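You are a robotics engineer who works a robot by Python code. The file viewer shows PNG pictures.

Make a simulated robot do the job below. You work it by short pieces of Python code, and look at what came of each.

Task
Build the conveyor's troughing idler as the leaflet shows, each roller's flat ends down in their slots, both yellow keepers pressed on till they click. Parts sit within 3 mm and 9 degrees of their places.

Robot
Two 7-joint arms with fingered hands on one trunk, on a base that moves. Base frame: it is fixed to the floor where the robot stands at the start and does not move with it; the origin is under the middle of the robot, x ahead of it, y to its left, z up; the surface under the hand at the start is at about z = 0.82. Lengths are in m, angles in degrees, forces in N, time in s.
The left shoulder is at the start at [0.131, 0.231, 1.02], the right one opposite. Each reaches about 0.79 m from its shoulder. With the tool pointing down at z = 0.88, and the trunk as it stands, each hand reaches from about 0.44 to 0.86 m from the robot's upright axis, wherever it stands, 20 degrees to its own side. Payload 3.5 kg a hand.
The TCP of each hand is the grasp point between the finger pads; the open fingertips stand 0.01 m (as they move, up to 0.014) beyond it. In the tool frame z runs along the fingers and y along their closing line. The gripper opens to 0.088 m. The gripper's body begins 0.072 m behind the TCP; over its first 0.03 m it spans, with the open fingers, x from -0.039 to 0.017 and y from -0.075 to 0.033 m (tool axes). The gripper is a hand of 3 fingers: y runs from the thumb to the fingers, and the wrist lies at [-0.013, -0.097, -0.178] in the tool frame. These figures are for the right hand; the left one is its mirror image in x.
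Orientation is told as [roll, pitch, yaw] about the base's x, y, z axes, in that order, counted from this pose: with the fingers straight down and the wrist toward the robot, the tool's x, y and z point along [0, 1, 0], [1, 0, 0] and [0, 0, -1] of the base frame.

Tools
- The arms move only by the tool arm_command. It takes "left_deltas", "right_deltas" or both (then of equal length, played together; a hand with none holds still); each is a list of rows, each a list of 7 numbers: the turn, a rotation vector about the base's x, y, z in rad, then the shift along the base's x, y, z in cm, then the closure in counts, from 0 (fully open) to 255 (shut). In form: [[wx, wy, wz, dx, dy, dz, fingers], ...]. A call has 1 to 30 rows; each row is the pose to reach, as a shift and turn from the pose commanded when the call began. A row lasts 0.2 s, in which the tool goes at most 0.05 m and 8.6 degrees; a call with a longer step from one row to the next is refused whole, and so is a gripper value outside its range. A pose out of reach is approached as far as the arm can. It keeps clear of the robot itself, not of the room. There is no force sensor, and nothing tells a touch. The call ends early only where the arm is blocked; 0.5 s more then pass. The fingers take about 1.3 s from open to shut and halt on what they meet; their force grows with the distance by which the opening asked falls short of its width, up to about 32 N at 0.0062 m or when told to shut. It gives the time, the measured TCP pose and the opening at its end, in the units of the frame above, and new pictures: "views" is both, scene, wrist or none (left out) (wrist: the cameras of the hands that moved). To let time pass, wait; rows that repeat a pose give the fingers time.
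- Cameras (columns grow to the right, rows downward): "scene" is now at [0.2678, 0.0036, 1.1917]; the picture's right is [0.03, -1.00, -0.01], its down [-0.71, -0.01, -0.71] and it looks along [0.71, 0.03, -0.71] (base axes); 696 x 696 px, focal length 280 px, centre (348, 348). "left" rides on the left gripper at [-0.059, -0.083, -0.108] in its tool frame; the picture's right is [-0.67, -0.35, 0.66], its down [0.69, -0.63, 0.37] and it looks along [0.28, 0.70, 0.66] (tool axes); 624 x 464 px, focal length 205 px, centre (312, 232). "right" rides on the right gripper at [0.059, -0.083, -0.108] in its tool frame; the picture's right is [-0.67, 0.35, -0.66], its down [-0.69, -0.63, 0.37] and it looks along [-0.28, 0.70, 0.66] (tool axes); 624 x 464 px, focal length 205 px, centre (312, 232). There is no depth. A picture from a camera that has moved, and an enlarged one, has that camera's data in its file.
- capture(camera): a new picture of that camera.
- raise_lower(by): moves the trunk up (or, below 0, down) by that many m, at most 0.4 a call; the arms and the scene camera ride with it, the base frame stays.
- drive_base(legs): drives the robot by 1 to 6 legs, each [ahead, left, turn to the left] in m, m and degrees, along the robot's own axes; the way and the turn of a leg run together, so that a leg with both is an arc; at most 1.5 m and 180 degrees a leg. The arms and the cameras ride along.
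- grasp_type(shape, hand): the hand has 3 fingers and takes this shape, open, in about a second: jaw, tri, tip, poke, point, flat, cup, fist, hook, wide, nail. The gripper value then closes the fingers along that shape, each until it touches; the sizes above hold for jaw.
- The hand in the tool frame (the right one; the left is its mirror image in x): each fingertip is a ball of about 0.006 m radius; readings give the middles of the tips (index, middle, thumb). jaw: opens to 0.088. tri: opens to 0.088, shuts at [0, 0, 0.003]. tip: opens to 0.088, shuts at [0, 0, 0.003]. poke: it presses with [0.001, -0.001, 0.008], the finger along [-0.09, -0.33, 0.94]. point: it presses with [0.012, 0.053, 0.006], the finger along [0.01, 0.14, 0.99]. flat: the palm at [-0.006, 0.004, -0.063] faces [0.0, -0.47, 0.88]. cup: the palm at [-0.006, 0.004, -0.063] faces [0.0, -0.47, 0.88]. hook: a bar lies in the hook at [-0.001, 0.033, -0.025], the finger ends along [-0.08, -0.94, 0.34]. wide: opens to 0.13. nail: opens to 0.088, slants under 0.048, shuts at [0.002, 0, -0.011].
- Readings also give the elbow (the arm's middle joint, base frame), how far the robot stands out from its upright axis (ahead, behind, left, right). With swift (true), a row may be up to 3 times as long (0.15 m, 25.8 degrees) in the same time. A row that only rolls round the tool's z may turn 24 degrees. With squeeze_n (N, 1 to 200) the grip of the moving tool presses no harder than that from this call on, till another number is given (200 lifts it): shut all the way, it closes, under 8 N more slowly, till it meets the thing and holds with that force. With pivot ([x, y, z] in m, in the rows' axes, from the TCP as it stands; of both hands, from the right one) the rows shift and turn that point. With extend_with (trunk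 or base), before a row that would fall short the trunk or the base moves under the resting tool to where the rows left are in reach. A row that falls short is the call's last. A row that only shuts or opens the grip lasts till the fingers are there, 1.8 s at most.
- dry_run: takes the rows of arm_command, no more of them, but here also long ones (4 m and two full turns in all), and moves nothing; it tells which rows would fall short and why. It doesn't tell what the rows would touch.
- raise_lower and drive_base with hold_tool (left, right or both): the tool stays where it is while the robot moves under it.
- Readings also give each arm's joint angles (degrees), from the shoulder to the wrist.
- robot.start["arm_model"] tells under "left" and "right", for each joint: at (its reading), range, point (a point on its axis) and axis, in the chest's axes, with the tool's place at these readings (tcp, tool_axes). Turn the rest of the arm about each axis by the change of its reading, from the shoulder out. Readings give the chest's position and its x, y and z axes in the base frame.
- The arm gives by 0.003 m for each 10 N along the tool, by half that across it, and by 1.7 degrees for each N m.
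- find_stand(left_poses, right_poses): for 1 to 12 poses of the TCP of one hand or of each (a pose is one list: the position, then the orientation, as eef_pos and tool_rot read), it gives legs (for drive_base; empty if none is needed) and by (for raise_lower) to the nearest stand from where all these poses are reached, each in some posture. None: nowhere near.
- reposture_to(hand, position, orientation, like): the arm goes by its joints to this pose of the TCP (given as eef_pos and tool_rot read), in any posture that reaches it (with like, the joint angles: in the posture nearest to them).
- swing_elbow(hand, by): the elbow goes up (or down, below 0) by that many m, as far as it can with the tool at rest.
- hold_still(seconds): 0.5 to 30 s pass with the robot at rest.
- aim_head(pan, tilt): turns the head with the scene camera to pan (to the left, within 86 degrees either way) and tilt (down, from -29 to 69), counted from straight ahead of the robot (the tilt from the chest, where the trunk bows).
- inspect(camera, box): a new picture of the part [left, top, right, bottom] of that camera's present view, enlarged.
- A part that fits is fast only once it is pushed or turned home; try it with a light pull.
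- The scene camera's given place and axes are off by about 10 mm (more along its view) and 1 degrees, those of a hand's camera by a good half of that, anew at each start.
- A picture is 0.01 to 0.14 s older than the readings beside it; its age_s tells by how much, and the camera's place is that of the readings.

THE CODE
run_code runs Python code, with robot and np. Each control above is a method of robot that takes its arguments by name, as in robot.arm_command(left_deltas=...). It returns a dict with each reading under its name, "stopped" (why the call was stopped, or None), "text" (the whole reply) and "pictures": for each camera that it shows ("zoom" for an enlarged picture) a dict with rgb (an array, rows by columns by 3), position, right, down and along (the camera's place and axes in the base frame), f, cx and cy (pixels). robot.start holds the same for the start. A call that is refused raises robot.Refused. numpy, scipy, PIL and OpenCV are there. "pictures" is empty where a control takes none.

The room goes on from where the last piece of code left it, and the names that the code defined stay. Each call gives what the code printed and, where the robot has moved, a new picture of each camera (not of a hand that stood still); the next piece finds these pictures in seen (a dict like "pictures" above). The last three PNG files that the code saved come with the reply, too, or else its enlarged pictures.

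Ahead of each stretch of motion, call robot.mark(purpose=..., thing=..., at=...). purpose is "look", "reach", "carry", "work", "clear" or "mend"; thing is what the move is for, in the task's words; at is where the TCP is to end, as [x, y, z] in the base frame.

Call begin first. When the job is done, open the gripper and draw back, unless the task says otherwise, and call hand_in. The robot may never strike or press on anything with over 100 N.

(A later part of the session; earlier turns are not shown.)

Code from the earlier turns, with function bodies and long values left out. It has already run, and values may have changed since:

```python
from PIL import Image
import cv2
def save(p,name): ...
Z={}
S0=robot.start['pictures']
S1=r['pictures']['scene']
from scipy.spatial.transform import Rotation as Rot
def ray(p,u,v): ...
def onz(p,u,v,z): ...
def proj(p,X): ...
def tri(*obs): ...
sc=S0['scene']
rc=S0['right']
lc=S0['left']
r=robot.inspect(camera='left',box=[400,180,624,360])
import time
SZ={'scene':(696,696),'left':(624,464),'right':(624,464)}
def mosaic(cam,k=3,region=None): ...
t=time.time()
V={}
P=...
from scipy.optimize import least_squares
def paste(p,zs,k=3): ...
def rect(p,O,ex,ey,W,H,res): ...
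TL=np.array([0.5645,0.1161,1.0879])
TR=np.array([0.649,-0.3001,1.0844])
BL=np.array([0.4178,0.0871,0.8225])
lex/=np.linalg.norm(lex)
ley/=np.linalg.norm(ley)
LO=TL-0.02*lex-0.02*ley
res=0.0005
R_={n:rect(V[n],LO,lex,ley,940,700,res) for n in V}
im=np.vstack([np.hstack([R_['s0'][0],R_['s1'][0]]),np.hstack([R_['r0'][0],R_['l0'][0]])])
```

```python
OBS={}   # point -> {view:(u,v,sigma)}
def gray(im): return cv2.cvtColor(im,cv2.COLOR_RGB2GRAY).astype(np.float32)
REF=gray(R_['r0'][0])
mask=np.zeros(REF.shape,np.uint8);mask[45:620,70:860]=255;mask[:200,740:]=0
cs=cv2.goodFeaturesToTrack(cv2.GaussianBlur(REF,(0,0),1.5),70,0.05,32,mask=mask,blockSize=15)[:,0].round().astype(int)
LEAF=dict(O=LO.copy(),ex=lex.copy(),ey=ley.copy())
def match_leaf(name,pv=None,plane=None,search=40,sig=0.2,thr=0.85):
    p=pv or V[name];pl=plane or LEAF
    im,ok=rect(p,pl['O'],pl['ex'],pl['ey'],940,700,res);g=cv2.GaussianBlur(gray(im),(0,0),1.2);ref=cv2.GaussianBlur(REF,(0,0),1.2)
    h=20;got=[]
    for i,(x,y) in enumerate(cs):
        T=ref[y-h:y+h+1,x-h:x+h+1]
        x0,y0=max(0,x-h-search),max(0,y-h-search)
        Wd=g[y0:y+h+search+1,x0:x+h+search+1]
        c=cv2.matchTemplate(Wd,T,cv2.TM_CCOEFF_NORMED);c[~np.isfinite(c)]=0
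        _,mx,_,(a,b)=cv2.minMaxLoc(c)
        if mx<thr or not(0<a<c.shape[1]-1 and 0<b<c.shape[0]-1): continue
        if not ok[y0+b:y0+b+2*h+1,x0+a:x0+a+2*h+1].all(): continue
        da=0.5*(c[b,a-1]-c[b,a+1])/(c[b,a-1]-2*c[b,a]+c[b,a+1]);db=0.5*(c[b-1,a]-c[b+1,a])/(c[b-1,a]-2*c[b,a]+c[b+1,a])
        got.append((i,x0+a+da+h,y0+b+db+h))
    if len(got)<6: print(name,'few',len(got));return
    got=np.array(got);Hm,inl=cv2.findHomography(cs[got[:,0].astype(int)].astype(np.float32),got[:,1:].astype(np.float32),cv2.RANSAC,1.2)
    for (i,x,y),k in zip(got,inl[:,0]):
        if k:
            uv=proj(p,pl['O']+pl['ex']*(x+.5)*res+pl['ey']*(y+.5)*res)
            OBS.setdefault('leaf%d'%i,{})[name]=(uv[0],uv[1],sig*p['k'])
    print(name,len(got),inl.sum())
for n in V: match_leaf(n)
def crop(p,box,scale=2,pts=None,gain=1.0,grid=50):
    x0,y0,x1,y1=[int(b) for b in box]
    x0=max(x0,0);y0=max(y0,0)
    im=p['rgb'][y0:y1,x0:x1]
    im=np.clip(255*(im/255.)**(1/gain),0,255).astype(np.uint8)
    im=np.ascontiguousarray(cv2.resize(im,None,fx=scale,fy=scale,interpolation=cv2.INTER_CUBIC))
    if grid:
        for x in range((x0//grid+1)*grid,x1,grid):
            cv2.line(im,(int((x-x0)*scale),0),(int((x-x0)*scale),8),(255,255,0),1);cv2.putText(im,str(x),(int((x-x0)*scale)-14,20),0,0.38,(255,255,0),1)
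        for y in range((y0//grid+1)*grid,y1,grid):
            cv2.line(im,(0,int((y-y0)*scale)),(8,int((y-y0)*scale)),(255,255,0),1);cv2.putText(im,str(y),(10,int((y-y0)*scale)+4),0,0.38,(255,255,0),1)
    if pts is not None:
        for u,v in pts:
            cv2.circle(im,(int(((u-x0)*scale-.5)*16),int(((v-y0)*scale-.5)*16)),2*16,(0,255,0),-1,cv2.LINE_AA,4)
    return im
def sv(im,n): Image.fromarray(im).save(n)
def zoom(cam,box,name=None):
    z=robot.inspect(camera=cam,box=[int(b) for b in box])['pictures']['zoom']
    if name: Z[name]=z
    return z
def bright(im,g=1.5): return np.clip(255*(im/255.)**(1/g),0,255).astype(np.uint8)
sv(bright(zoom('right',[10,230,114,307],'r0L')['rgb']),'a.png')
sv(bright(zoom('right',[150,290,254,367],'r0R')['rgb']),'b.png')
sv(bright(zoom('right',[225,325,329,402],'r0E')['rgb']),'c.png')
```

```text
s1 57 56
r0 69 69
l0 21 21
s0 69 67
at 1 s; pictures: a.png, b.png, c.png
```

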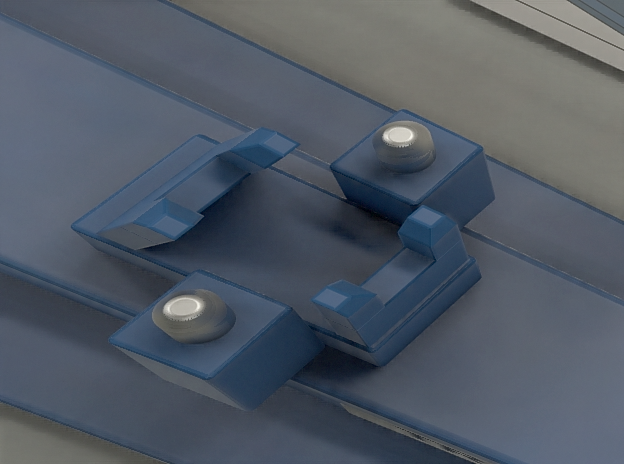

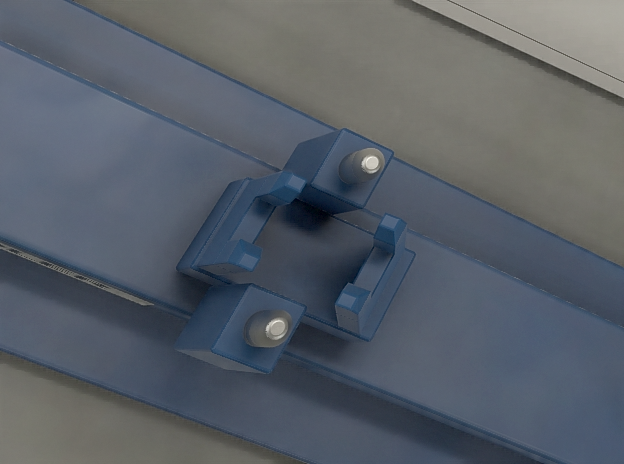

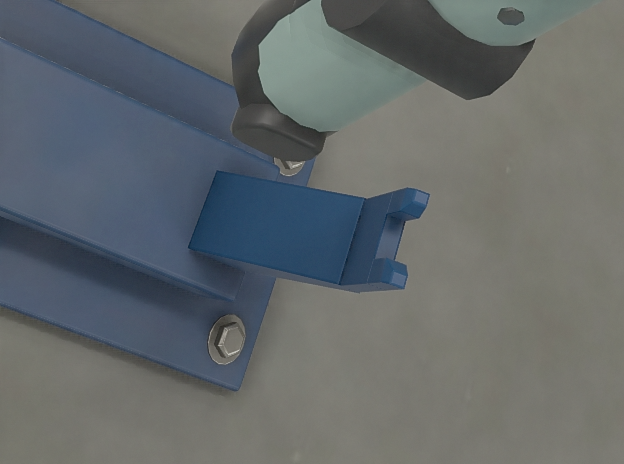

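```python
sv(bright(zoom('scene',[140,435,256,551],'s1L')['rgb']),'a.png')
sv(bright(zoom('scene',[320,310,436,426],'s1R')['rgb']),'b.png')
sv(crop(V['s0'],[630,1360,930,1760],2,gain=1.5),'c.png')
```

```text
at 1 s; pictures: a.png, b.png, c.png
```

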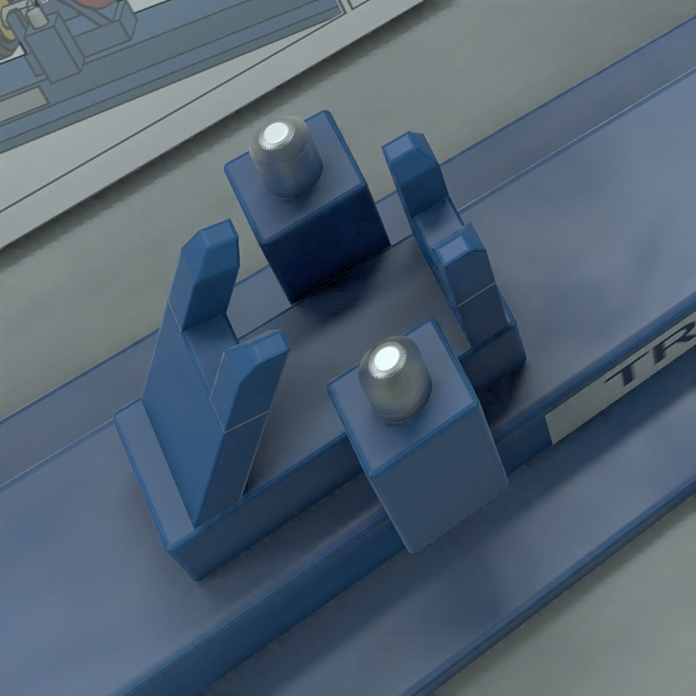

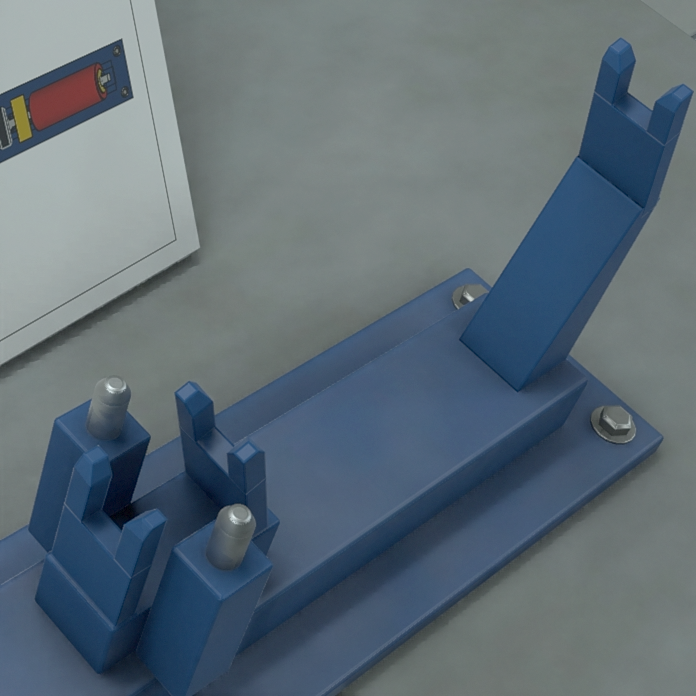

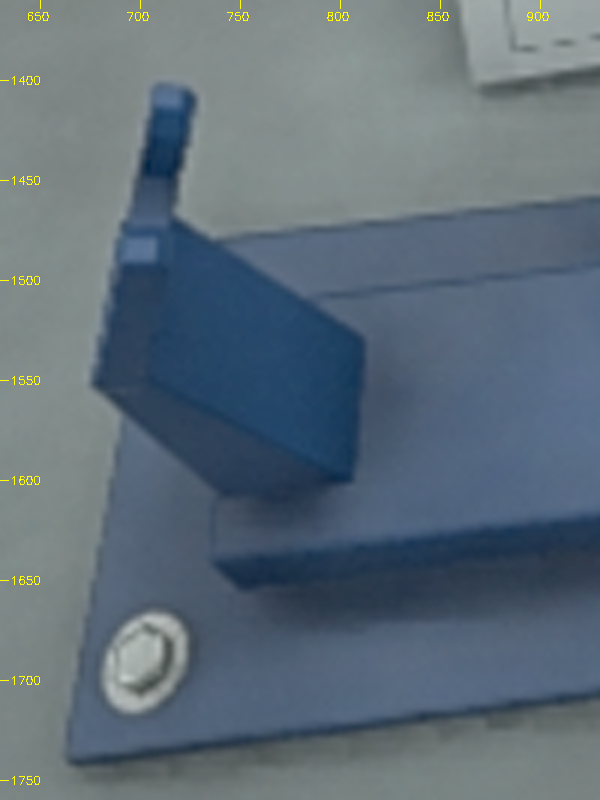

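```python
def addz(view,z,pts,sig=0.3):
    p=V[view];s=p['f']/z['f']
    for n,(u,v) in pts.items():
        OBS.setdefault(n,{})[view]=(p['cx']+(u+.5-z['cx'])*s,p['cy']+(v+.5-z['cy'])*s,sig*p['k'])
addz('s0',Z['L0'],dict(pLB=(356,148),pLF=(421,416),cLB=(450,213),cLF=(483,340),wLB=(300,219),wLF=(329,347)))
addz('s0',Z['R0'],dict(pRB=(351,158),pRF=(533,402),cRB=(311,236),cRF=(391,350),wRB=(462,206),wRF=(550,321)))
addz('r0',Z['r0L'],dict(pLB=(399,134),pLF=(181,306),cLB=(424,217),cLF=(330,298)))
addz('r0',Z['r0R'],dict(pRB=(370,162),pRF=(278,327),cRB=(295,183),cRF=(247,261),wRB=(388,222),wRF=(347,301)))
addz('r0',Z['r0E'],dict(oRB=(421,197),oRF=(399,279),bRF=(231,341)))
addz('s1',Z['s1L'],dict(pLB=(276,132),pLF=(386,357),cLB=(401,145),cLF=(452,250),wLB=(219,232),wLF=(273,346)))
addz('s1',Z['s1R'],dict(pRB=(114,385),pRF=(239,514),cRB=(96,455),cRF=(151,519),wRB=(189,389),wRF=(246,451),oRB=(621,45),oRF=(683,92),bRF=(616,416)))
addz('s0',V['s0'],dict(oLB=(715,1407),oLF=(699.5,1485),bLF=(700,1688)),0.5)
addz('l0',V['l0'],dict(bLB=(1796,1140)),0.5)
addz('l0',V['l0'],dict(rackFR=(1382,901),rackFL=(1227,1063)),0.6)
addz('s0',Z['rack0'],dict(rackFR=(541,599),rackFL=(130,648)),0.6)
KINDS='pcwob'
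G=dict(mount={c:np.zeros(6) for c in SZ},dv={},frame=np.array([0.383,-0.134,0.82,np.radians(7.5)]),
       dims=np.array([[.02,.092,.085],[.011,.075,.085],[.011,.10,.085],[.011,.25,.13],[.03,.27,.01]]),
       leaf=np.zeros(6),lp={},free={},grp={})
GRP={}  # view -> base stand id (0 = the start)
def corr(name,G_=None):
    G_=G_ or G;p=V[name] if isinstance(name,str) else name
    R=np.stack([p['right'],p['down'],p['along']],1);U,_,Vt=np.linalg.svd(R);R=U@Vt
    m=G_['mount'][p['cam']]+(G_['dv'].get(name,np.zeros(6)) if isinstance(name,str) else 0)
    pos=p['position']+R@m[:3];R=R@Rot.from_rotvec(m[3:]).as_matrix()
    g=p.get('grp',0)
    if g in G_['grp']:
        e=G_['grp'][g];Rz=Rot.from_rotvec([0,0,e[2]]).as_matrix();pos=Rz@pos+[e[0],e[1],0];R=Rz@R
    q=dict(p);q.update(position=pos,right=R[:,0],down=R[:,1],along=R[:,2]);return q
def F2W(q,G_=None):
    f=(G_ or G)['frame'];return f[:3]+np.asarray(q)@Rot.from_rotvec([0,0,f[3]]).as_matrix().T
def W2F(X,G_=None):
    f=(G_ or G)['frame'];return (np.asarray(X)-f[:3])@Rot.from_rotvec([0,0,f[3]]).as_matrix()
def isfr(n): return len(n)==3 and n[0] in KINDS and n[1] in 'LR' and n[2] in 'BF'
def leafplane(G_=None):
    l=(G_ or G)['leaf'];R=Rot.from_rotvec(l[3:]).as_matrix();return dict(O=LO+l[:3],ex=R@lex,ey=R@ley)
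TOOLPT={}
def point(n,G_,pl):
    if isfr(n):
        d=G_['dims'][KINDS.index(n[0])];return F2W([d[0]*(1 if n[2]=='B' else -1),d[1]*(1 if n[1]=='L' else -1),d[2]],G_)
    if n.startswith('leaf'):
        a=G_['lp'][n];return pl['O']+pl['ex']*a[0]+pl['ey']*a[1]
    return G_['free'][n]
def BA(verbose=True):
    views=sorted({v for n in OBS for v in OBS[n]})
    for v in views:
        G['dv'].setdefault(v,np.zeros(6))
        if V[v].get('grp',0): G['grp'].setdefault(V[v]['grp'],np.zeros(3))
    names=[n for n in OBS if isfr(n) or len(OBS[n])>1]
    for n in names:
        if n.startswith('leaf'): G['lp'].setdefault(n,(cs[int(n[4:])]+.5)*res)
        elif not isfr(n) and n not in G['free']: G['free'][n]=tri(*[(corr(v),o[0],o[1]) for v,o in OBS[n].items()])[0]
    keys=[('mount',c) for c in SZ]+[('dv',v) for v in views]+[('grp',g) for g in G['grp']]+[('frame',None),('dims',None),('leaf',None)]+[('lp',n) for n in names if n.startswith('leaf')]+[('free',n) for n in names if not n.startswith('leaf') and not isfr(n)]
    get=lambda k:(G[k[0]] if k[1] is None else G[k[0]][k[1]])
    x0=np.concatenate([np.ravel(get(k)) for k in keys]);shp=[np.shape(get(k)) for k in keys];off=np.cumsum([0]+[int(np.prod(s)) for s in shp])
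    def unpack(x):
        H=dict(mount={},dv={},lp={},free={},grp={})
        for k,s,a,b in zip(keys,shp,off,off[1:]):
            if k[1] is None:H[k[0]]=x[a:b].reshape(s)
            else:H[k[0]][k[1]]=x[a:b]
        return H
    idx={v:[i for i,n in enumerate(names) if v in OBS[n]] for v in views};ob={v:np.array([OBS[names[i]][v] for i in idx[v]]).reshape(-1,3) for v in views}
    def fun(x,parts=False):
        H=unpack(x);pl=leafplane(H);X=np.array([point(n,H,pl) for n in names])
        e={v:(proj(corr(v,H),X[idx[v]])-ob[v][:,:2])/ob[v][:,2:] for v in views}
        if parts: return e
        out=[]
        for v in views:
            a=e[v].ravel();out.append(a/np.sqrt(np.sqrt(1+(a/2.5)**2)))
        out.append(H['mount']['scene']/([.007,.007,.012]+[.012]*3))
        for c in('left','right'): out.append(H['mount'][c]/([.004]*3+[.007]*3))
        for v in views: out.append(H['dv'][v]/(([.001]*3+[.002]*3) if V[v]['cam']=='scene' else ([.0004]*3+[.002]*3)))
        for g in H['grp']: out.append(H['grp'][g]/[.01,.01,.01])
        out.append([(H['frame'][2]-0.82)/1e-4]);out.append(H['leaf']/.05)
        out.append(np.concatenate([(H['lp'][n]-(cs[int(n[4:])]+.5)*res)/.03 for n in H['lp']]))
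        out.extend(f(H) for f in EXTRA)
        return np.concatenate(out)
    s=least_squares(fun,x0,x_scale=1e-3,method='lm',max_nfev=len(x0)*25)
    H=unpack(s.x)
    for k in H:
        if isinstance(H[k],dict):G[k].update(H[k])
        else:G[k]=H[k]
    sd=unpack(np.sqrt(np.diag(np.linalg.pinv(s.jac.T@s.jac))));e=fun(s.x,True)
    if verbose:
        for c in SZ: print(c,np.round(G['mount'][c][:3]*1e3,1),np.round(np.degrees(G['mount'][c][3:]),2),'sd',np.round(sd['mount'][c][:3]*1e3,1),np.round(np.degrees(sd['mount'][c][3:]),2))
        for v in views: print(v,len(e[v]),'rms',np.round(np.sqrt((e[v]**2).mean()),2),'dv',np.round(G['dv'][v][:3]*1e3,1),np.round(np.degrees(G['dv'][v][3:]),2),[(names[i],np.round(a,1).tolist()) for i,a in zip(idx[v],e[v]) if np.abs(a).max()>3])
        print('frame',G['frame'][:3],np.degrees(G['frame'][3]),'sd',sd['frame'][:3],np.degrees(sd['frame'][3]));print(dict(zip(KINDS,np.round(G['dims']*1e3,1).tolist())))
        if G['grp']:print('grp',G['grp'])
    return sd
EXTRA=[]
t=time.time();sd=BA();print(time.time()-t,G['free'],leafplane())
```

```text
scene [-0.7  7.1  6.9] [ 1.4   0.16 -0.74] sd [1.8 2.6 2.2] [0.14 0.21 0.19]
left [-0.9 -0.7 -1.2] [ 0.45 -0.12 -0.04] sd [2.7 2.3 3. ] [0.2  0.2  0.19]
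right [ 0.5  0.7 -2.1] [-0.13 -0.15 -0.13] sd [2.7 2.2 2.2] [0.22 0.16 0.2 ]
l0 24 rms 0.33 dv [-0. -0. -0.] [ 0.04 -0.01 -0.  ] []
r0 81 rms 0.27 dv [ 0.  0. -0.] [-0.01 -0.01 -0.01] []
s0 84 rms 0.41 dv [ 0.3 -0.   0.1] [ 0.   -0.02 -0.  ] []
s1 71 rms 0.41 dv [-0.3  0.1 -0. ] [ 0.03  0.03 -0.02] []
frame [ 0.3834 -0.1357  0.82  ] 8.219575249656515 sd [0.0025 0.0025 0.0001] 0.24332340701751415
{'p': [20.1, 92.1, 88.6], 'c': [9.5, 78.8, 84.8], 'w': [9.6, 103.4, 89.6], 'o': [9.7, 232.6, 136.9], 'b': [28.1, 262.9, 13.7]}
7.274182558059692 {'rackFR': array([0.4989, 0.1697, 0.8289]), 'rackFL': array([0.4768, 0.2862, 0.8301])} {'O': array([0.5699, 0.1379, 1.1026]), 'ex': array([ 0.2031, -0.9792, -0.0028]), 'ey': array([-0.4894, -0.0991, -0.8664])}
at 1 s; pictures: none, as the robot has not moved
```

```python
def cz(view,z):
    p=corr(view);q=dict(z);q.update({k:p[k] for k in('position','right','down','along')});return q
L0=cz('s0',Z['L0']);R0=cz('s0',Z['R0']);r0L=cz('r0',Z['r0L']);r0R=cz('r0',Z['r0R']);r0E=cz('r0',Z['r0E']);s1L=cz('s1',Z['s1L']);s1R=cz('s1',Z['s1R'])
def T(n,*o):
    X,e=tri(*[(p,u+.5,v+.5) for p,u,v in o]);print(n,np.round(W2F(X)*1e3,1),[a.tolist() for a in e]);return X
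T('cL bottom back outer',(s1L,413,216),(L0,429,277),(r0L,404,246))
T('cL bottom back inner',(s1L,447,199),(L0,463,274),(r0L,435,262))
T('cL seam front outer',(s1L,457,305),(L0,456,389))
T('cL seam front inner',(s1L,495,285),(L0,492,385),(r0L,367,345))
T('wL bottom back outer',(s1L,181,332),(L0,244,285),(r0L,216,156))
T('wL bottom back inner',(s1L,226,314),(L0,276,284),(r0L,250,173))
T('cR bottom back',(R0,256,301),(r0R,258,197),(s1R,82,519))
T('wR bottom back in',(R0,445,268),(r0R,375,241),(s1R,197,441))
T('oR bottom back in',(r0E,386,214),(s1R,613,104))
T('oR knee B',(r0E,364,198),(s1R,579,156))
T('oR knee F',(r0E,341,284),(s1R,643,206))
T('post LF corner a',(s1L,372,476),(L0,370,513),(r0L,110,342))
T('post LF corner b',(s1L,479,403),(L0,467,500),(r0L,208,378))
T('post LF corner c',(s1L,435,319),(L0,440,391),(r0L,293,306))
T('post LF corner d',(s1L,328,384),(L0,345,401),(r0L,197,270))
T('beam R front top',(r0E,233,301),(s1R,587,378))
T('plate R front top',(r0E,238,390),(s1R,662,437))
T('block L',(s1L,168,549),(L0,171,460),(r0L,72,227))
rk=cz('s0',Z['rack0']);rl=cz('l0',Z['rackL0'])
sv(bright(zoom('left',[345,250,465,350],'blk')['rgb'],1.7),'a.png')
sv(bright(zoom('left',[305,205,425,305],'reds')['rgb'],1.4),'b.png')
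sv(crop(rk,[500,40,696,500],2.5,gain=1.4),'c.png')
```

```text
cL bottom back outer [ 5.6 80.6 69. ] [[-0.5, -0.5], [0.1, 0.8], [0.2, 0.0]]
cL bottom back inner [ 5.5 75.  68.4] [[2.2, -2.7], [-1.1, 2.3], [-0.6, -1.0]]
cL seam front outer [-11.4  80.9  69.3] [[-0.0, 0.5], [0.1, -0.5]]
cL seam front inner [-10.8  73.7  64.4] [[9.7, -0.3], [1.5, 4.8], [-0.4, -9.5]]
wL bottom back outer [  5.6 112.5  75.3] [[1.9, -0.3], [-0.6, -0.4], [-0.7, -0.5]]
wL bottom back inner [  5.6 107.   73.5] [[0.4, -1.7], [-0.5, 1.3], [-0.1, -0.0]]
cR bottom back [  5.9 -75.9  67.9] [[0.2, -0.8], [0.0, -0.3], [0.3, 0.8]]
wR bottom back in [   6.1 -107.5   73.4] [[-2.0, -1.4], [-0.2, 3.5], [-2.2, -1.0]]
oR bottom back in [   5.3 -234.5  120.6] [[0.1, 0.7], [-0.7, -0.2]]
oR knee B [  10.8 -243.4   94.4] [[0.2, 1.2], [-1.3, -0.3]]
oR knee F [ -10.7 -244.4   94.1] [[-0.0, -0.1], [0.1, 0.0]]
post LF corner a [-27.6  99.4  72.5] [[1.8, -0.2], [-0.2, 0.3], [-0.3, -1.2]]
post LF corner b [-27.4  84.4  72.6] [[-0.6, 0.5], [0.3, -0.2], [0.2, 0.2]]
post LF corner c [-12.1  84.4  72.1] [[-1.1, -1.2], [-1.2, -0.7], [-0.5, 2.1]]
post LF corner d [-12.4  99.6  73. ] [[0.4, 0.1], [0.2, 0.4], [0.1, -0.6]]
beam R front top [ -19.3 -248.8   31. ] [[-0.0, -0.2], [0.2, 0.1]]
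plate R front top [ -39.2 -275.5    7.2] [[-0.0, -0.2], [0.2, 0.0]]
block L [-11.3 125.6  48.6] [[1.4, 0.1], [0.5, 1.1], [0.1, -1.7]]
at 1 s; pictures: a.png, b.png, c.png
```

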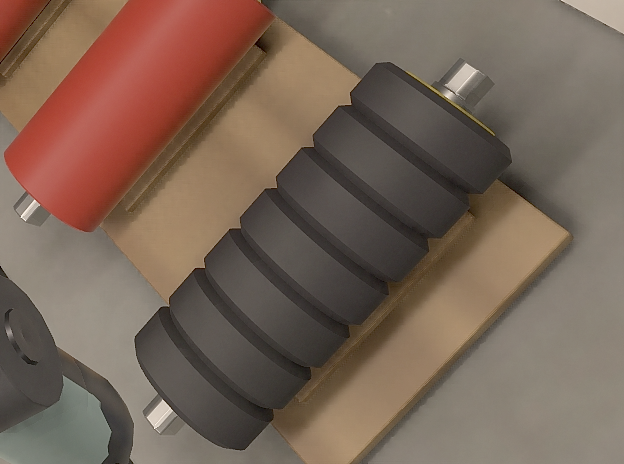

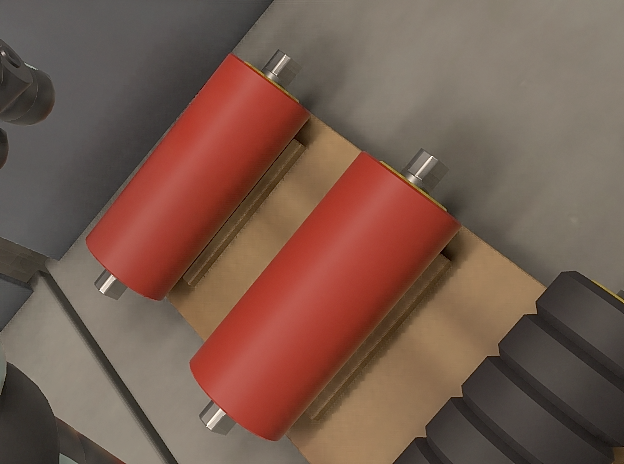

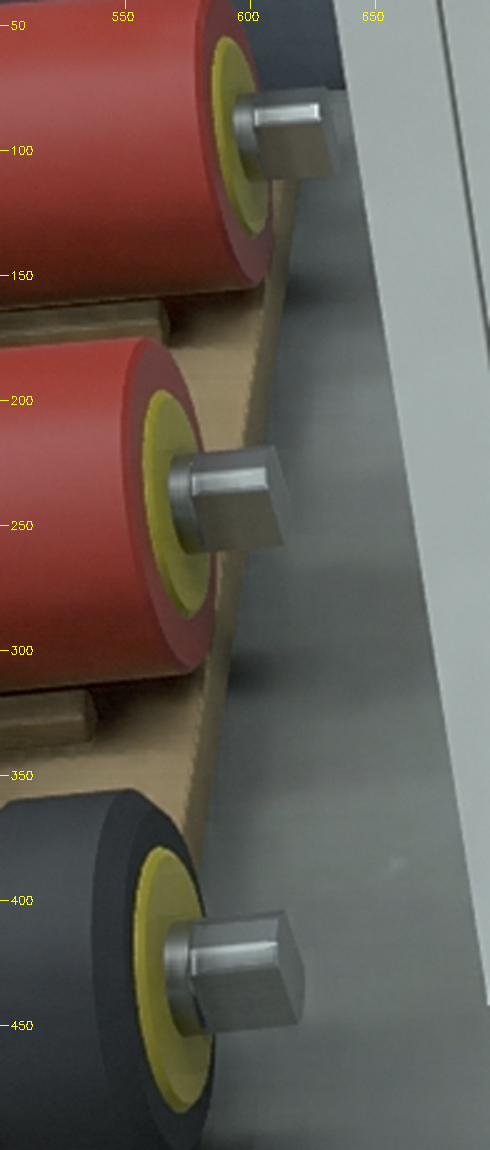

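```python
from scipy.spatial import ConvexHull
from scipy.ndimage import map_coordinates
blk=cz('l0',Z['blk']);reds=cz('l0',Z['reds'])
def Rz(d): return Rot.from_euler('z',d,degrees=True).as_matrix()
def Rx(d): return Rot.from_euler('x',d,degrees=True).as_matrix()
def Ry(d): return Rot.from_euler('y',d,degrees=True).as_matrix()
TH=np.linspace(0,2*np.pi,96,endpoint=False)
def ring(r,y): return np.stack([r*np.cos(TH),np.full_like(TH,y),r*np.sin(TH)],1)
def shell(r,hl,ch): return np.vstack([ring(r,hl-ch),ring(r,-hl+ch),ring(r-ch,hl),ring(r-ch,-hl)])
def hull(p,X):
    uv=proj(p,X);return uv[ConvexHull(uv).vertices]
def sdist(poly,q):
    a=poly;b=np.roll(poly,-1,0);t=b-a;t/=np.linalg.norm(t,axis=1)[:,None]+1e-12;n=np.stack([t[:,1],-t[:,0]],1)
    return ((q[:,None,:]-a[None])*n[None]).sum(-1).max(1)
def edgepts(p,poly,chan,rng=8,step=5,thr=4):
    a=poly;b=np.roll(poly,-1,0);L=np.linalg.norm(b-a,axis=1);cl=np.r_[0,np.cumsum(L)];out=[]
    for s in np.arange(0,cl[-1],step):
        i=np.searchsorted(cl,s,'right')-1;t=(b[i]-a[i])/L[i];q=a[i]+t*(s-cl[i]);n=np.array([t[1],-t[0]])
        d=np.arange(-rng,rng+.01,.25);P_=q+d[:,None]*n
        if (P_<1).any() or (P_[:,0]>chan.shape[1]-2).any() or (P_[:,1]>chan.shape[0]-2).any(): continue
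        v=map_coordinates(chan,[P_[:,1]-.5,P_[:,0]-.5],order=1);g=-(v[4:]-v[:-4]);j=g.argmax()
        if g[j]>thr and 0<j<len(g)-1: out.append(q+d[j+2]*n)
    return np.array(out).reshape(-1,2)
def redch(p):
    im=cv2.GaussianBlur(p['rgb'].astype(np.float32),(0,0),0.8);return 100*np.clip((im[...,0]-im[...,1])/(im[...,0]+im[...,1]+8),0.2,0.5)
def darkch(p):
    im=cv2.GaussianBlur(p['rgb'].astype(np.float32),(0,0),0.8);return -np.clip(im.mean(-1),0,90)
def rpose(x): return np.array(x[:3]),Rz(x[3])@Rx(x[4])
def fitroller(views,x0,chf,ch,free=(0,1,2,3,5,6),rngs=(14,8,4,3),thr=3):
    x=np.array(x0,float);free=list(free);chs=[chf(p) for p in views]
    def model(x):
        c,R=rpose(x);return c+shell(x[5],x[6],ch)@R.T
    sc_=np.array([.001,.001,.001,1,1,.001,.001])[free]
    for rng in rngs:
        E=[edgepts(p,hull(p,model(x)),c,rng,thr=thr) for p,c in zip(views,chs)]
        def f(y):
            xx=x.copy();xx[free]=y;M=model(xx);return np.concatenate([sdist(hull(p,M),e) for p,e in zip(views,E)])
        s=least_squares(f,x[free],loss='cauchy',f_scale=max(0.7,rng/6),x_scale=sc_,diff_step=1e-5);x[free]=s.x
    print(np.round(x,4),'n',[len(e) for e in E],'med',np.median(np.abs(s.fun)).round(2));return x
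def line(im,a,b,col=(0,255,0),sc=1,o=(0,0)):
    a=(np.array(a)-o)*sc-.5;b=(np.array(b)-o)*sc-.5
    if np.abs(np.r_[a,b]).max()<2e4: cv2.line(im,tuple((a*16).astype(int).tolist()),tuple((b*16).astype(int).tolist()),col,1,cv2.LINE_AA,4)
def poly(im,uv,col=(0,255,0),sc=1,o=(0,0)):
    for a,b in zip(uv,np.roll(uv,-1,0)): line(im,a,b,col,sc,o)
AX=dict(w=.005,h=.007,c=.002)
def axlepolys(y0,y1):
    w,h,c=AX['w'],AX['h'],AX['c'];sec=[(w,h-c),(w-c,h),(-w+c,h),(-w,h-c),(-w,-h+c),(-w+c,-h),(w-c,-h),(w,-h+c)]
    return [np.array([(a,y,b) for a,b in sec]) for y in(y0,y1)]+[np.array([(a,y0,b),(a,y1,b)]) for a,b in sec]
def drawroller(im,p,c,R,r,hl,ch,y0,y1,sc=1,o=(0,0),col=(0,255,0)):
    poly(im,hull(p,c+shell(r,hl,ch)@R.T),col,sc,o)
    for s in(1,-1):
        for q in axlepolys(s*y0,s*y1): poly(im,proj(p,c+q@R.T),col,sc,o)
for n,o in dict(bR=((blk,477,68),(rk,616,430)),bL=((blk,152,424),(rk,43,485)),r1R=((reds,433,156),(rk,611,238)),r1L=((reds,209,427),(rk,179,277)),r2R=((reds,286,55),(rk,632,93)),r2L=((reds,105,293),(rk,255,122))).items():
    X,e=tri(*o);print(n,X,e);globals()[n]=X
def init(a,b,r,hl): d=a-b;return list((a+b)/2)+[np.degrees(np.arctan2(-d[0],d[1])),0,r,hl]
xb=fitroller([blk,rk],init(bL,bR,.028,.068),darkch,.003)
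x1=fitroller([reds,rk],init(r1L,r1R,.025,.058),redch,.001)
x2=fitroller([reds,rk],init(r2L,r2R,.025,.058),redch,.001)
print(np.linalg.norm(bL-bR),np.linalg.norm(r1L-r1R),np.linalg.norm(r2L-r2R))
for p,fn in((blk,'a.png'),(reds,'b.png'),(rk,'c.png')):
    im=crop(p,[0,0,700,700],1.6,gain=1.5,grid=0)
    drawroller(im,p,*rpose(xb),xb[5],xb[6],.003,.073,.083,1.6)
    for x in(x1,x2):drawroller(im,p,*rpose(x),x[5],x[6],.001,.063,.073,1.6)
    sv(im,fn)
```

```text
bR [0.5484 0.1535 0.8534] [array([-0.1,  2.4]), array([ 2.1, -1.6])]
bL [0.5175 0.3238 0.855 ] [array([-0.2,  1. ]), array([ 1.2, -0.5])]
r1R [0.6417 0.1812 0.8536] [array([-0. ,  1.2]), array([ 1.1, -0.9])]
r1L [0.6129 0.3308 0.8544] [array([-0. ,  0.1]), array([ 0.2, -0.1])]
r2R [0.7398 0.1996 0.8507] [array([0. , 1.7]), array([ 1.5, -1.3])]
r2L [0.7057 0.3468 0.8552] [array([ 0. , -0.3]), array([-0.3,  0.2])]
[ 0.5322  0.2372  0.8548 10.4267  0.      0.0251  0.0701] n [185, 206] med 0.47
[ 0.6259  0.2544  0.8556 10.522   0.      0.0247  0.0598] n [160, 175] med 0.26
[ 0.7208  0.2724  0.8544 10.597   0.      0.0246  0.0601] n [133, 153] med 0.26
0.1730960178845929 0.1523874572539799 0.15112528581176027
at 1 s; pictures: a.png, b.png, c.png
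```

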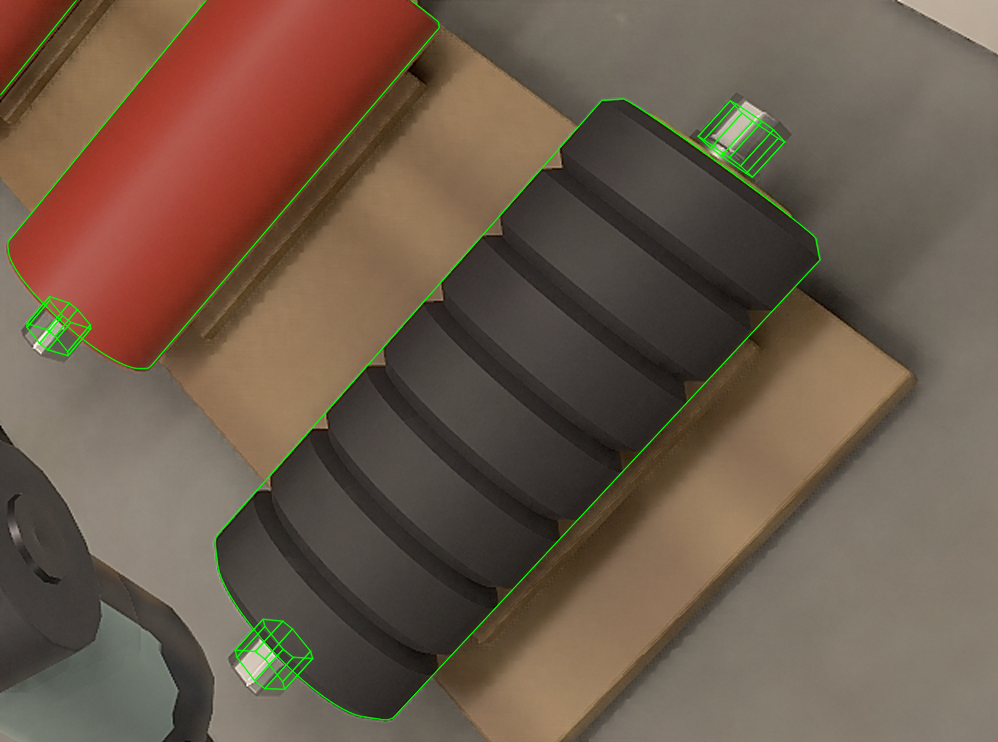

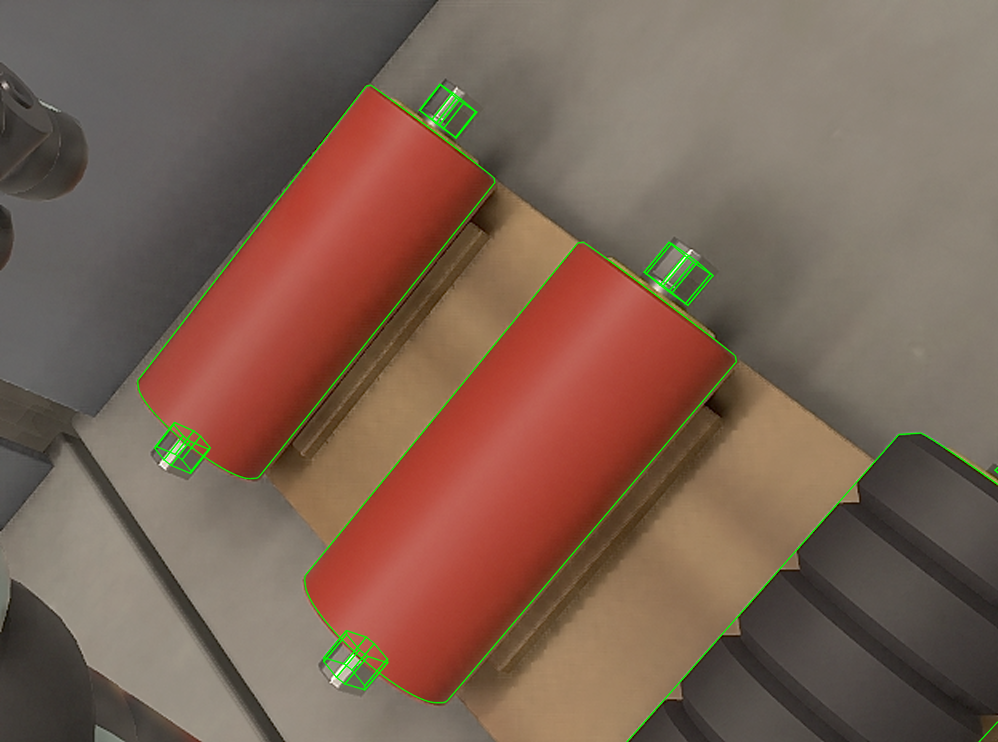

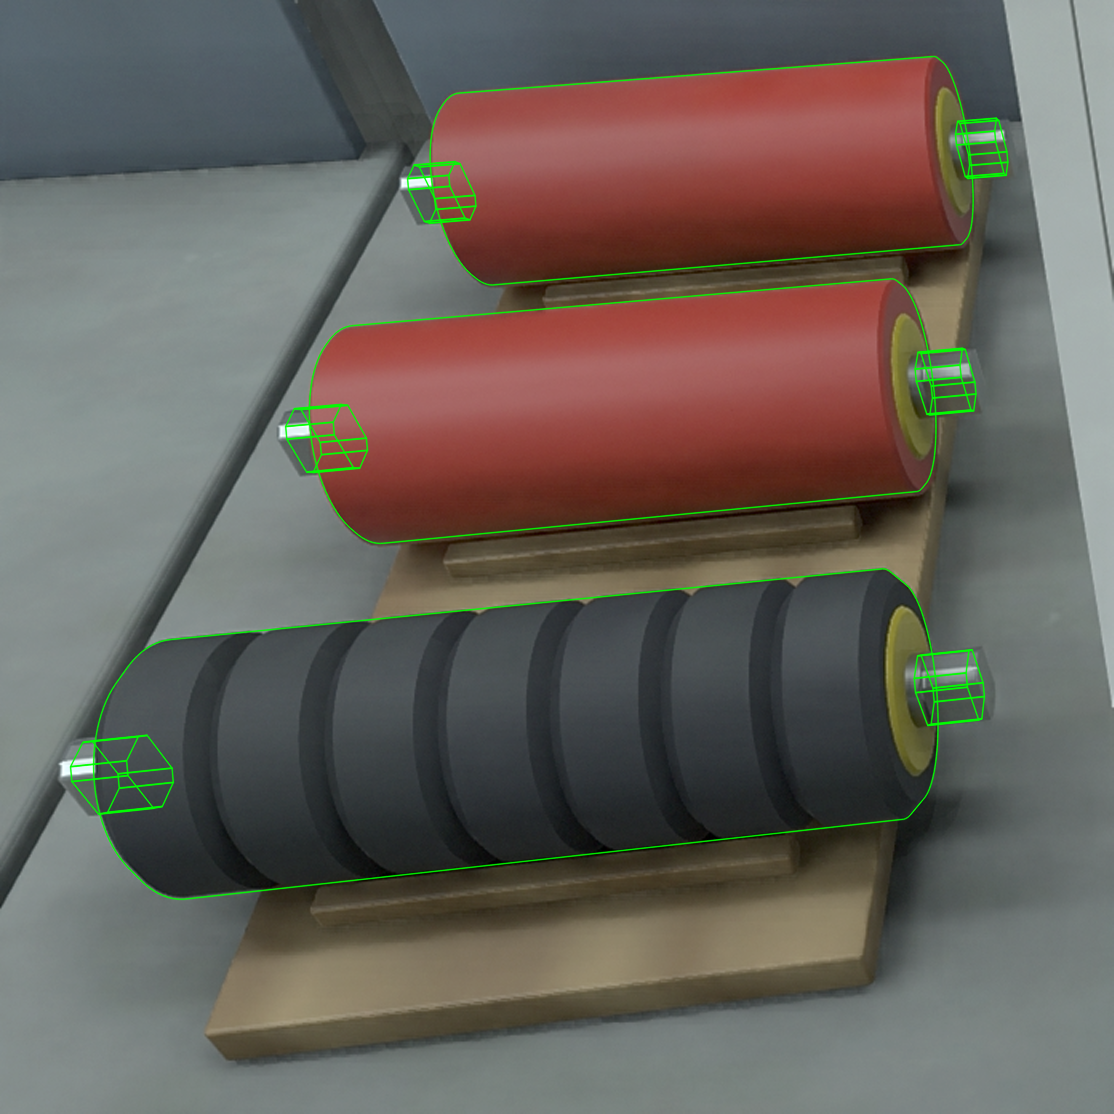

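```python
R0T=np.array([[0,1,0],[1,0,0],[0,0,-1.]]).T
def Rrpy(r,p,y): return Rz(y)@Ry(p)@Rx(r)@R0T
def rpy(R): return Rot.from_matrix(R@R0T.T).as_euler('xyz',degrees=True)
LAST=r if 'left_eef_pos' in r else None
def pose(h,rd=None):
    rd=rd or LAST;return np.array(rd[h+'_eef_pos']),Rrpy(*rd[h+'_tool_rot'])
LAST=robot.start
def row(p0,R0,p,R,g): return list(Rot.from_matrix(R@R0.T).as_rotvec())+list((np.array(p)-p0)*100)+[g]
l0c=corr('l0')
print('wall',onz(l0c,1186,470,.82),onz(l0c,1050,632,.82),onz(l0c,930,780,.82))
print('foot',onz(l0c,1300,709,.822),onz(l0c,1760,950,.822))
print('keeper',onz(corr('r0'),945,811,.84))
fy=np.degrees(G['frame'][3])
def path(kind):
    if kind=='b':
        g=xb[:3];q=F2W([0,0,.0757]);ro=0
    elif kind=='l': g=x1[:3];q=F2W([0,.1712,.1046]);ro=20
    else: g=x2[:3];q=F2W([0,-.1712,.1046]);ro=-20
    n=Rz(fy)@Rx(ro)@[0,0,1]
    return [(g+[0,0,.08],(0,0,10.5)),(g,(0,0,10.5)),(g+[0,0,.08],(0,0,10.5)),([.43,.2,1.0],(0,0,10)),([.39,.08,1.01],(ro/2,0,9)),(q+.05*n,(ro,0,fy)),(q,(ro,0,fy)),(q+.08*n,(ro,0,fy))]
def dry(h,pts,stand=(0,0,0),g=0):
    p0,R0=pose(h);rows=[]
    for p,e in pts:
        R=Rrpy(*e) if np.shape(e)==(3,) else e
        rows.append(row(p0,R0,Rz(-stand[2])@(np.array(p)-[stand[0],stand[1],0]),Rz(-stand[2])@R,g))
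    return robot.dry_run(**{h+'_deltas':rows})['text']
for st in [(0,0,0),(-.08,0,0),(-.12,0,0),(-.1,-.08,0),(-.1,-.1,8)]:
    for k in 'blr': print(st,k,dry('left',path(k),st))
```

```text
wall [0.827  0.0389 0.82  ] [0.8047 0.2099 0.82  ] [0.778  0.3823 0.82  ]
foot [0.6069 0.1244 0.822 ] [0.4184 0.0833 0.822 ]
keeper [ 0.6788 -0.3986  0.84  ]
(0, 0, 0) b left hand would fall short: row 6, 7, 8 (row 6: the arm would meet the robot's body; short by 0.218 m and 1.0 degrees; another posture of the arm reaches the last pose; with extend_with the robot looks for a place from which the rows are in reach)
left fingertips at the last pose, as now bent (base frame): [[0.431, -0.133, 0.975], [0.43, -0.119, 0.974], [0.332, -0.143, 0.976]]
(0, 0, 0) l left hand would fall short: row 5, 6, 7, 8 (row 5: the arm would meet the robot's body; short by 0.017 m and 1.0 degrees; the last pose is in reach with the trunk moved by 0.05 m; with extend_with the robot looks for a place from which the rows are in reach)
left fingertips at the last pose, as now bent (base frame): [[0.41, 0.01, 0.998], [0.409, 0.023, 1.002], [0.312, 0.0, 1.0]]
(0, 0, 0) r left hand would fall short: row 6, 7, 8 (row 6: the arm would meet the robot's body; short by 0.33 m and 9.0 degrees; the last pose is in reach with the trunk moved by 0.15 m; with extend_with the robot looks for a place from which the rows are in reach)
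left fingertips at the last pose, as now bent (base frame): [[0.452, -0.276, 1.001], [0.451, -0.263, 0.996], [0.353, -0.285, 1.0]]
(-0.08, 0, 0) b every row is in reach
left fingertips at the last pose, as now bent (base frame): [[0.511, -0.133, 0.975], [0.51, -0.119, 0.974], [0.412, -0.143, 0.976]]
(-0.08, 0, 0) l every row is in reach
left fingertips at the last pose, as now bent (base frame): [[0.49, 0.01, 0.998], [0.489, 0.023, 1.002], [0.392, 0.0, 1.0]]
(-0.08, 0, 0) r left hand would fall short: row 6, 7, 8 (row 6: the arm would meet the other arm; short by 0.092 m and 2.0 degrees; the last pose is in reach with the trunk moved by 0.1 m; with extend_with the robot looks for a place from which the rows are in reach)
left fingertips at the last pose, as now bent (base frame): [[0.532, -0.276, 1.001], [0.531, -0.263, 0.996], [0.433, -0.285, 1.0]]
(-0.12, 0, 0) b every row is in reach
left fingertips at the last pose, as now bent (base frame): [[0.551, -0.133, 0.975], [0.55, -0.119, 0.974], [0.452, -0.143, 0.976]]
(-0.12, 0, 0) l every row is in reach
left fingertips at the last pose, as now bent (base frame): [[0.53, 0.01, 0.998], [0.529, 0.023, 1.002], [0.432, 0.0, 1.0]]
(-0.12, 0, 0) r left hand would fall short: row 1, 2, 3, 6, 7, 8 (row 1: the arm is stretched; short by 0.035 m and 1.0 degrees; no clear posture reaches the last pose from here; it does with the base -0.071 m ahead and -0.071 to the left; it does with the tool turned by [-15.0, -2.0, 0.0] degrees about the base axes; with extend_with the robot looks for a place from which the rows are in reach)
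left fingertips at the last pose, as now bent (base frame): [[0.572, -0.276, 1.001], [0.571, -0.263, 0.996], [0.473, -0.285, 1.0]]
(-0.1, -0.08, 0) b every row is in reach
left fingertips at the last pose, as now bent (base frame): [[0.531, -0.053, 0.975], [0.53, -0.039, 0.974], [0.432, -0.063, 0.976]]
(-0.1, -0.08, 0) l every row is in reach
left fingertips at the last pose, as now bent (base frame): [[0.51, 0.09, 0.998], [0.509, 0.103, 1.002], [0.412, 0.08, 1.0]]
(-0.1, -0.08, 0) r left hand would fall short: row 1, 2, 3 (row 1: the arm is stretched; short by 0.024 m and 1.0 degrees; another posture of the arm reaches the last pose; with extend_with the robot looks for a place from which the rows are in reach)
left fingertips at the last pose, as now bent (base frame): [[0.552, -0.196, 1.001], [0.551, -0.183, 0.996], [0.453, -0.205, 1.0]]
(-0.1, -0.1, 8) b every row is in reach
left fingertips at the last pose, as now bent (base frame): [[0.521, -0.107, 0.975], [0.522, -0.093, 0.974], [0.422, -0.103, 0.976]]
(-0.1, -0.1, 8) l every row is in reach
left fingertips at the last pose, as now bent (base frame): [[0.521, 0.038, 0.998], [0.522, 0.051, 1.002], [0.422, 0.042, 1.0]]
(-0.1, -0.1, 8) r left hand would fall short: row 1, 2, 3, 4, 6, 7, 8 (row 1: the arm is stretched; short by 0.064 m and 0.0 degrees; the last pose is in reach with the trunk moved by 0.05 m; with extend_with the robot looks for a place from which the rows are in reach)
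left fingertips at the last pose, as now bent (base frame): [[0.522, -0.252, 1.001], [0.523, -0.239, 0.996], [0.423, -0.247, 1.0]]
at 1 s; pictures: scene
```

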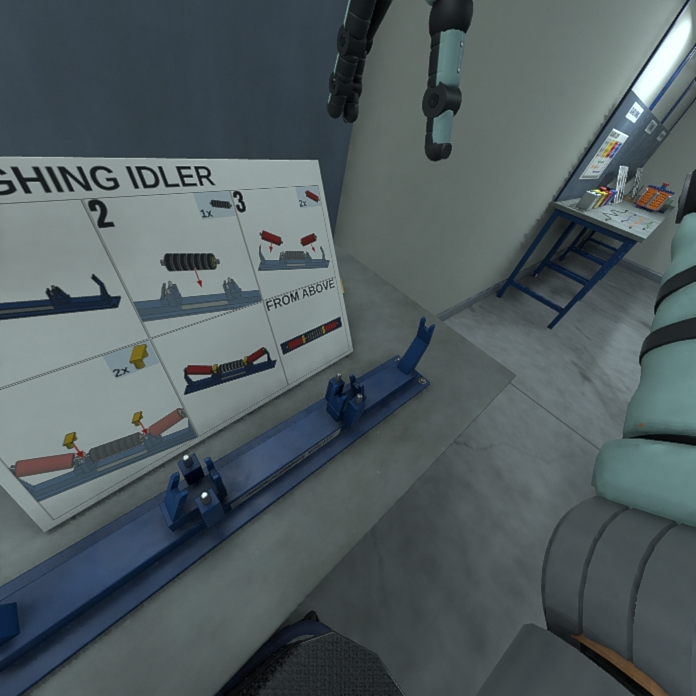

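```python
for st in [(-.08,-.06,0),(-.07,-.08,0),(-.08,-.09,0),(-.06,-.1,0),(-.09,-.03,-5),(-.09,0,-10),(-.07,-.14,8),(-.06,-.12,4)]:
    print(st,[dry('left',path(k),st).split('\n')[0][:130] for k in 'blr'])
```

```text
(-0.08, -0.06, 0) ['every row is in reach', 'every row is in reach', 'left hand would fall short: row 6, 8 (row 6: the arm would meet the other arm; short by 0.02 m and 1.0 degrees; the last pose is i']
(-0.07, -0.08, 0) ['every row is in reach', 'every row is in reach', 'every row is in reach']
(-0.08, -0.09, 0) ['every row is in reach', 'every row is in reach', 'every row is in reach']
(-0.06, -0.1, 0) ['every row is in reach', 'every row is in reach', 'every row is in reach']
(-0.09, -0.03, -5) ['every row is in reach', 'every row is in reach', 'every row is in reach']
(-0.09, 0, -10) ['every row is in reach', 'every row is in reach', 'every row is in reach']
(-0.07, -0.14, 8) ['every row is in reach', 'every row is in reach', 'left hand would fall short: row 1, 2, 3 (row 1: the arm is stretched; short by 0.04 m and 0.0 degrees; another posture of the arm ']
(-0.06, -0.12, 4) ['every row is in reach', 'every row is in reach', 'left hand would fall short: row 1, 3 (row 1: the arm is stretched; short by 0.003 m and 0.0 degrees; another posture of the arm re']
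at 1 s; pictures: scene
```

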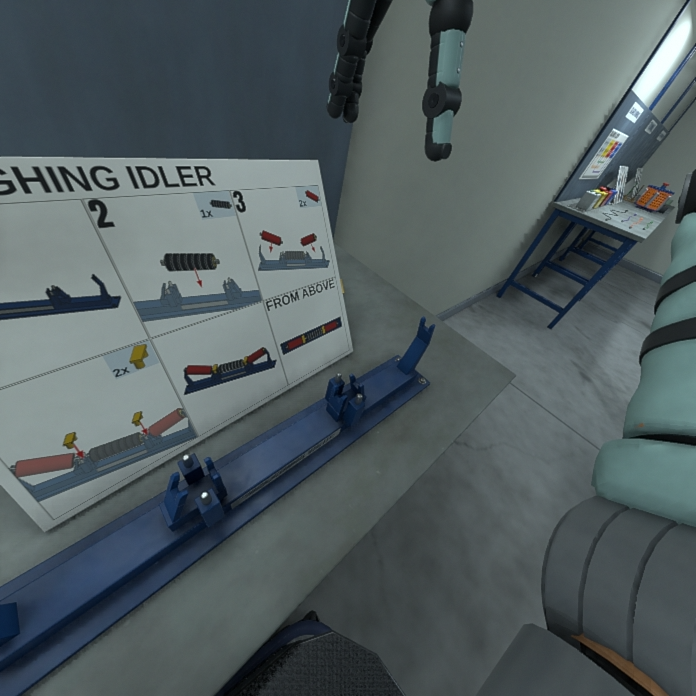

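```python
def brief(r,hs=('left','right')):
    global LAST
    LAST=r
    print('t',r['time'],'stopped',r['stopped'],'base',r['robot x, y, heading'],'chest',r['chest position'])
    for h in hs: print(h,r[h+'_eef_pos'],r[h+'_tool_rot'],'gap',r[h+'_finger_gap'],'q',r[h+'_joint angles'],'elbow',r[h+'_elbow'])
robot.mark(purpose='reach',thing='black centre roller',at=[0.532,0.237,0.853])
r=robot.drive_base(legs=[[-0.075,-0.08,0]]);brief(r)
r=robot.aim_head(pan=0,tilt=27);brief(r)
```

```text
t 3.2 stopped None base [-0.0711, -0.0767, -0.5] chest [-0.0014, -0.0784, 1.0088]
left [0.4329, 0.14, 1.1131] [0.1, 0.2, -0.1] gap 0.0879 q [124.2, 81.7, -54.6, 109.3, 136.6, -125.0, 101.1] elbow [0.2235, 0.373, 1.1438]
right [0.346, -0.2854, 1.1631] [-0.1, 0.3, -0.2] gap 0.0878 q [143.3, 84.6, -61.0, 113.4, -124.8, 135.7, -166.5] elbow [0.1835, -0.5289, 1.1856]
t 4.6 stopped None base [-0.071, -0.0766, -0.5] chest [-0.0015, -0.0785, 1.0089]
left [0.4335, 0.1388, 1.1123] [0.1, 0.1, -0.1] gap 0.0879 q [124.3, 81.8, -54.6, 109.4, 136.6, -125.1, 101.2] elbow [0.2235, 0.373, 1.1438]
right [0.3462, -0.2856, 1.1631] [-0.1, 0.2, -0.2] gap 0.0878 q [143.4, 84.6, -61.0, 113.5, -124.8, 135.8, -166.5] elbow [0.1835, -0.5289, 1.1856]
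at 5 s; pictures: scene, right, left
```

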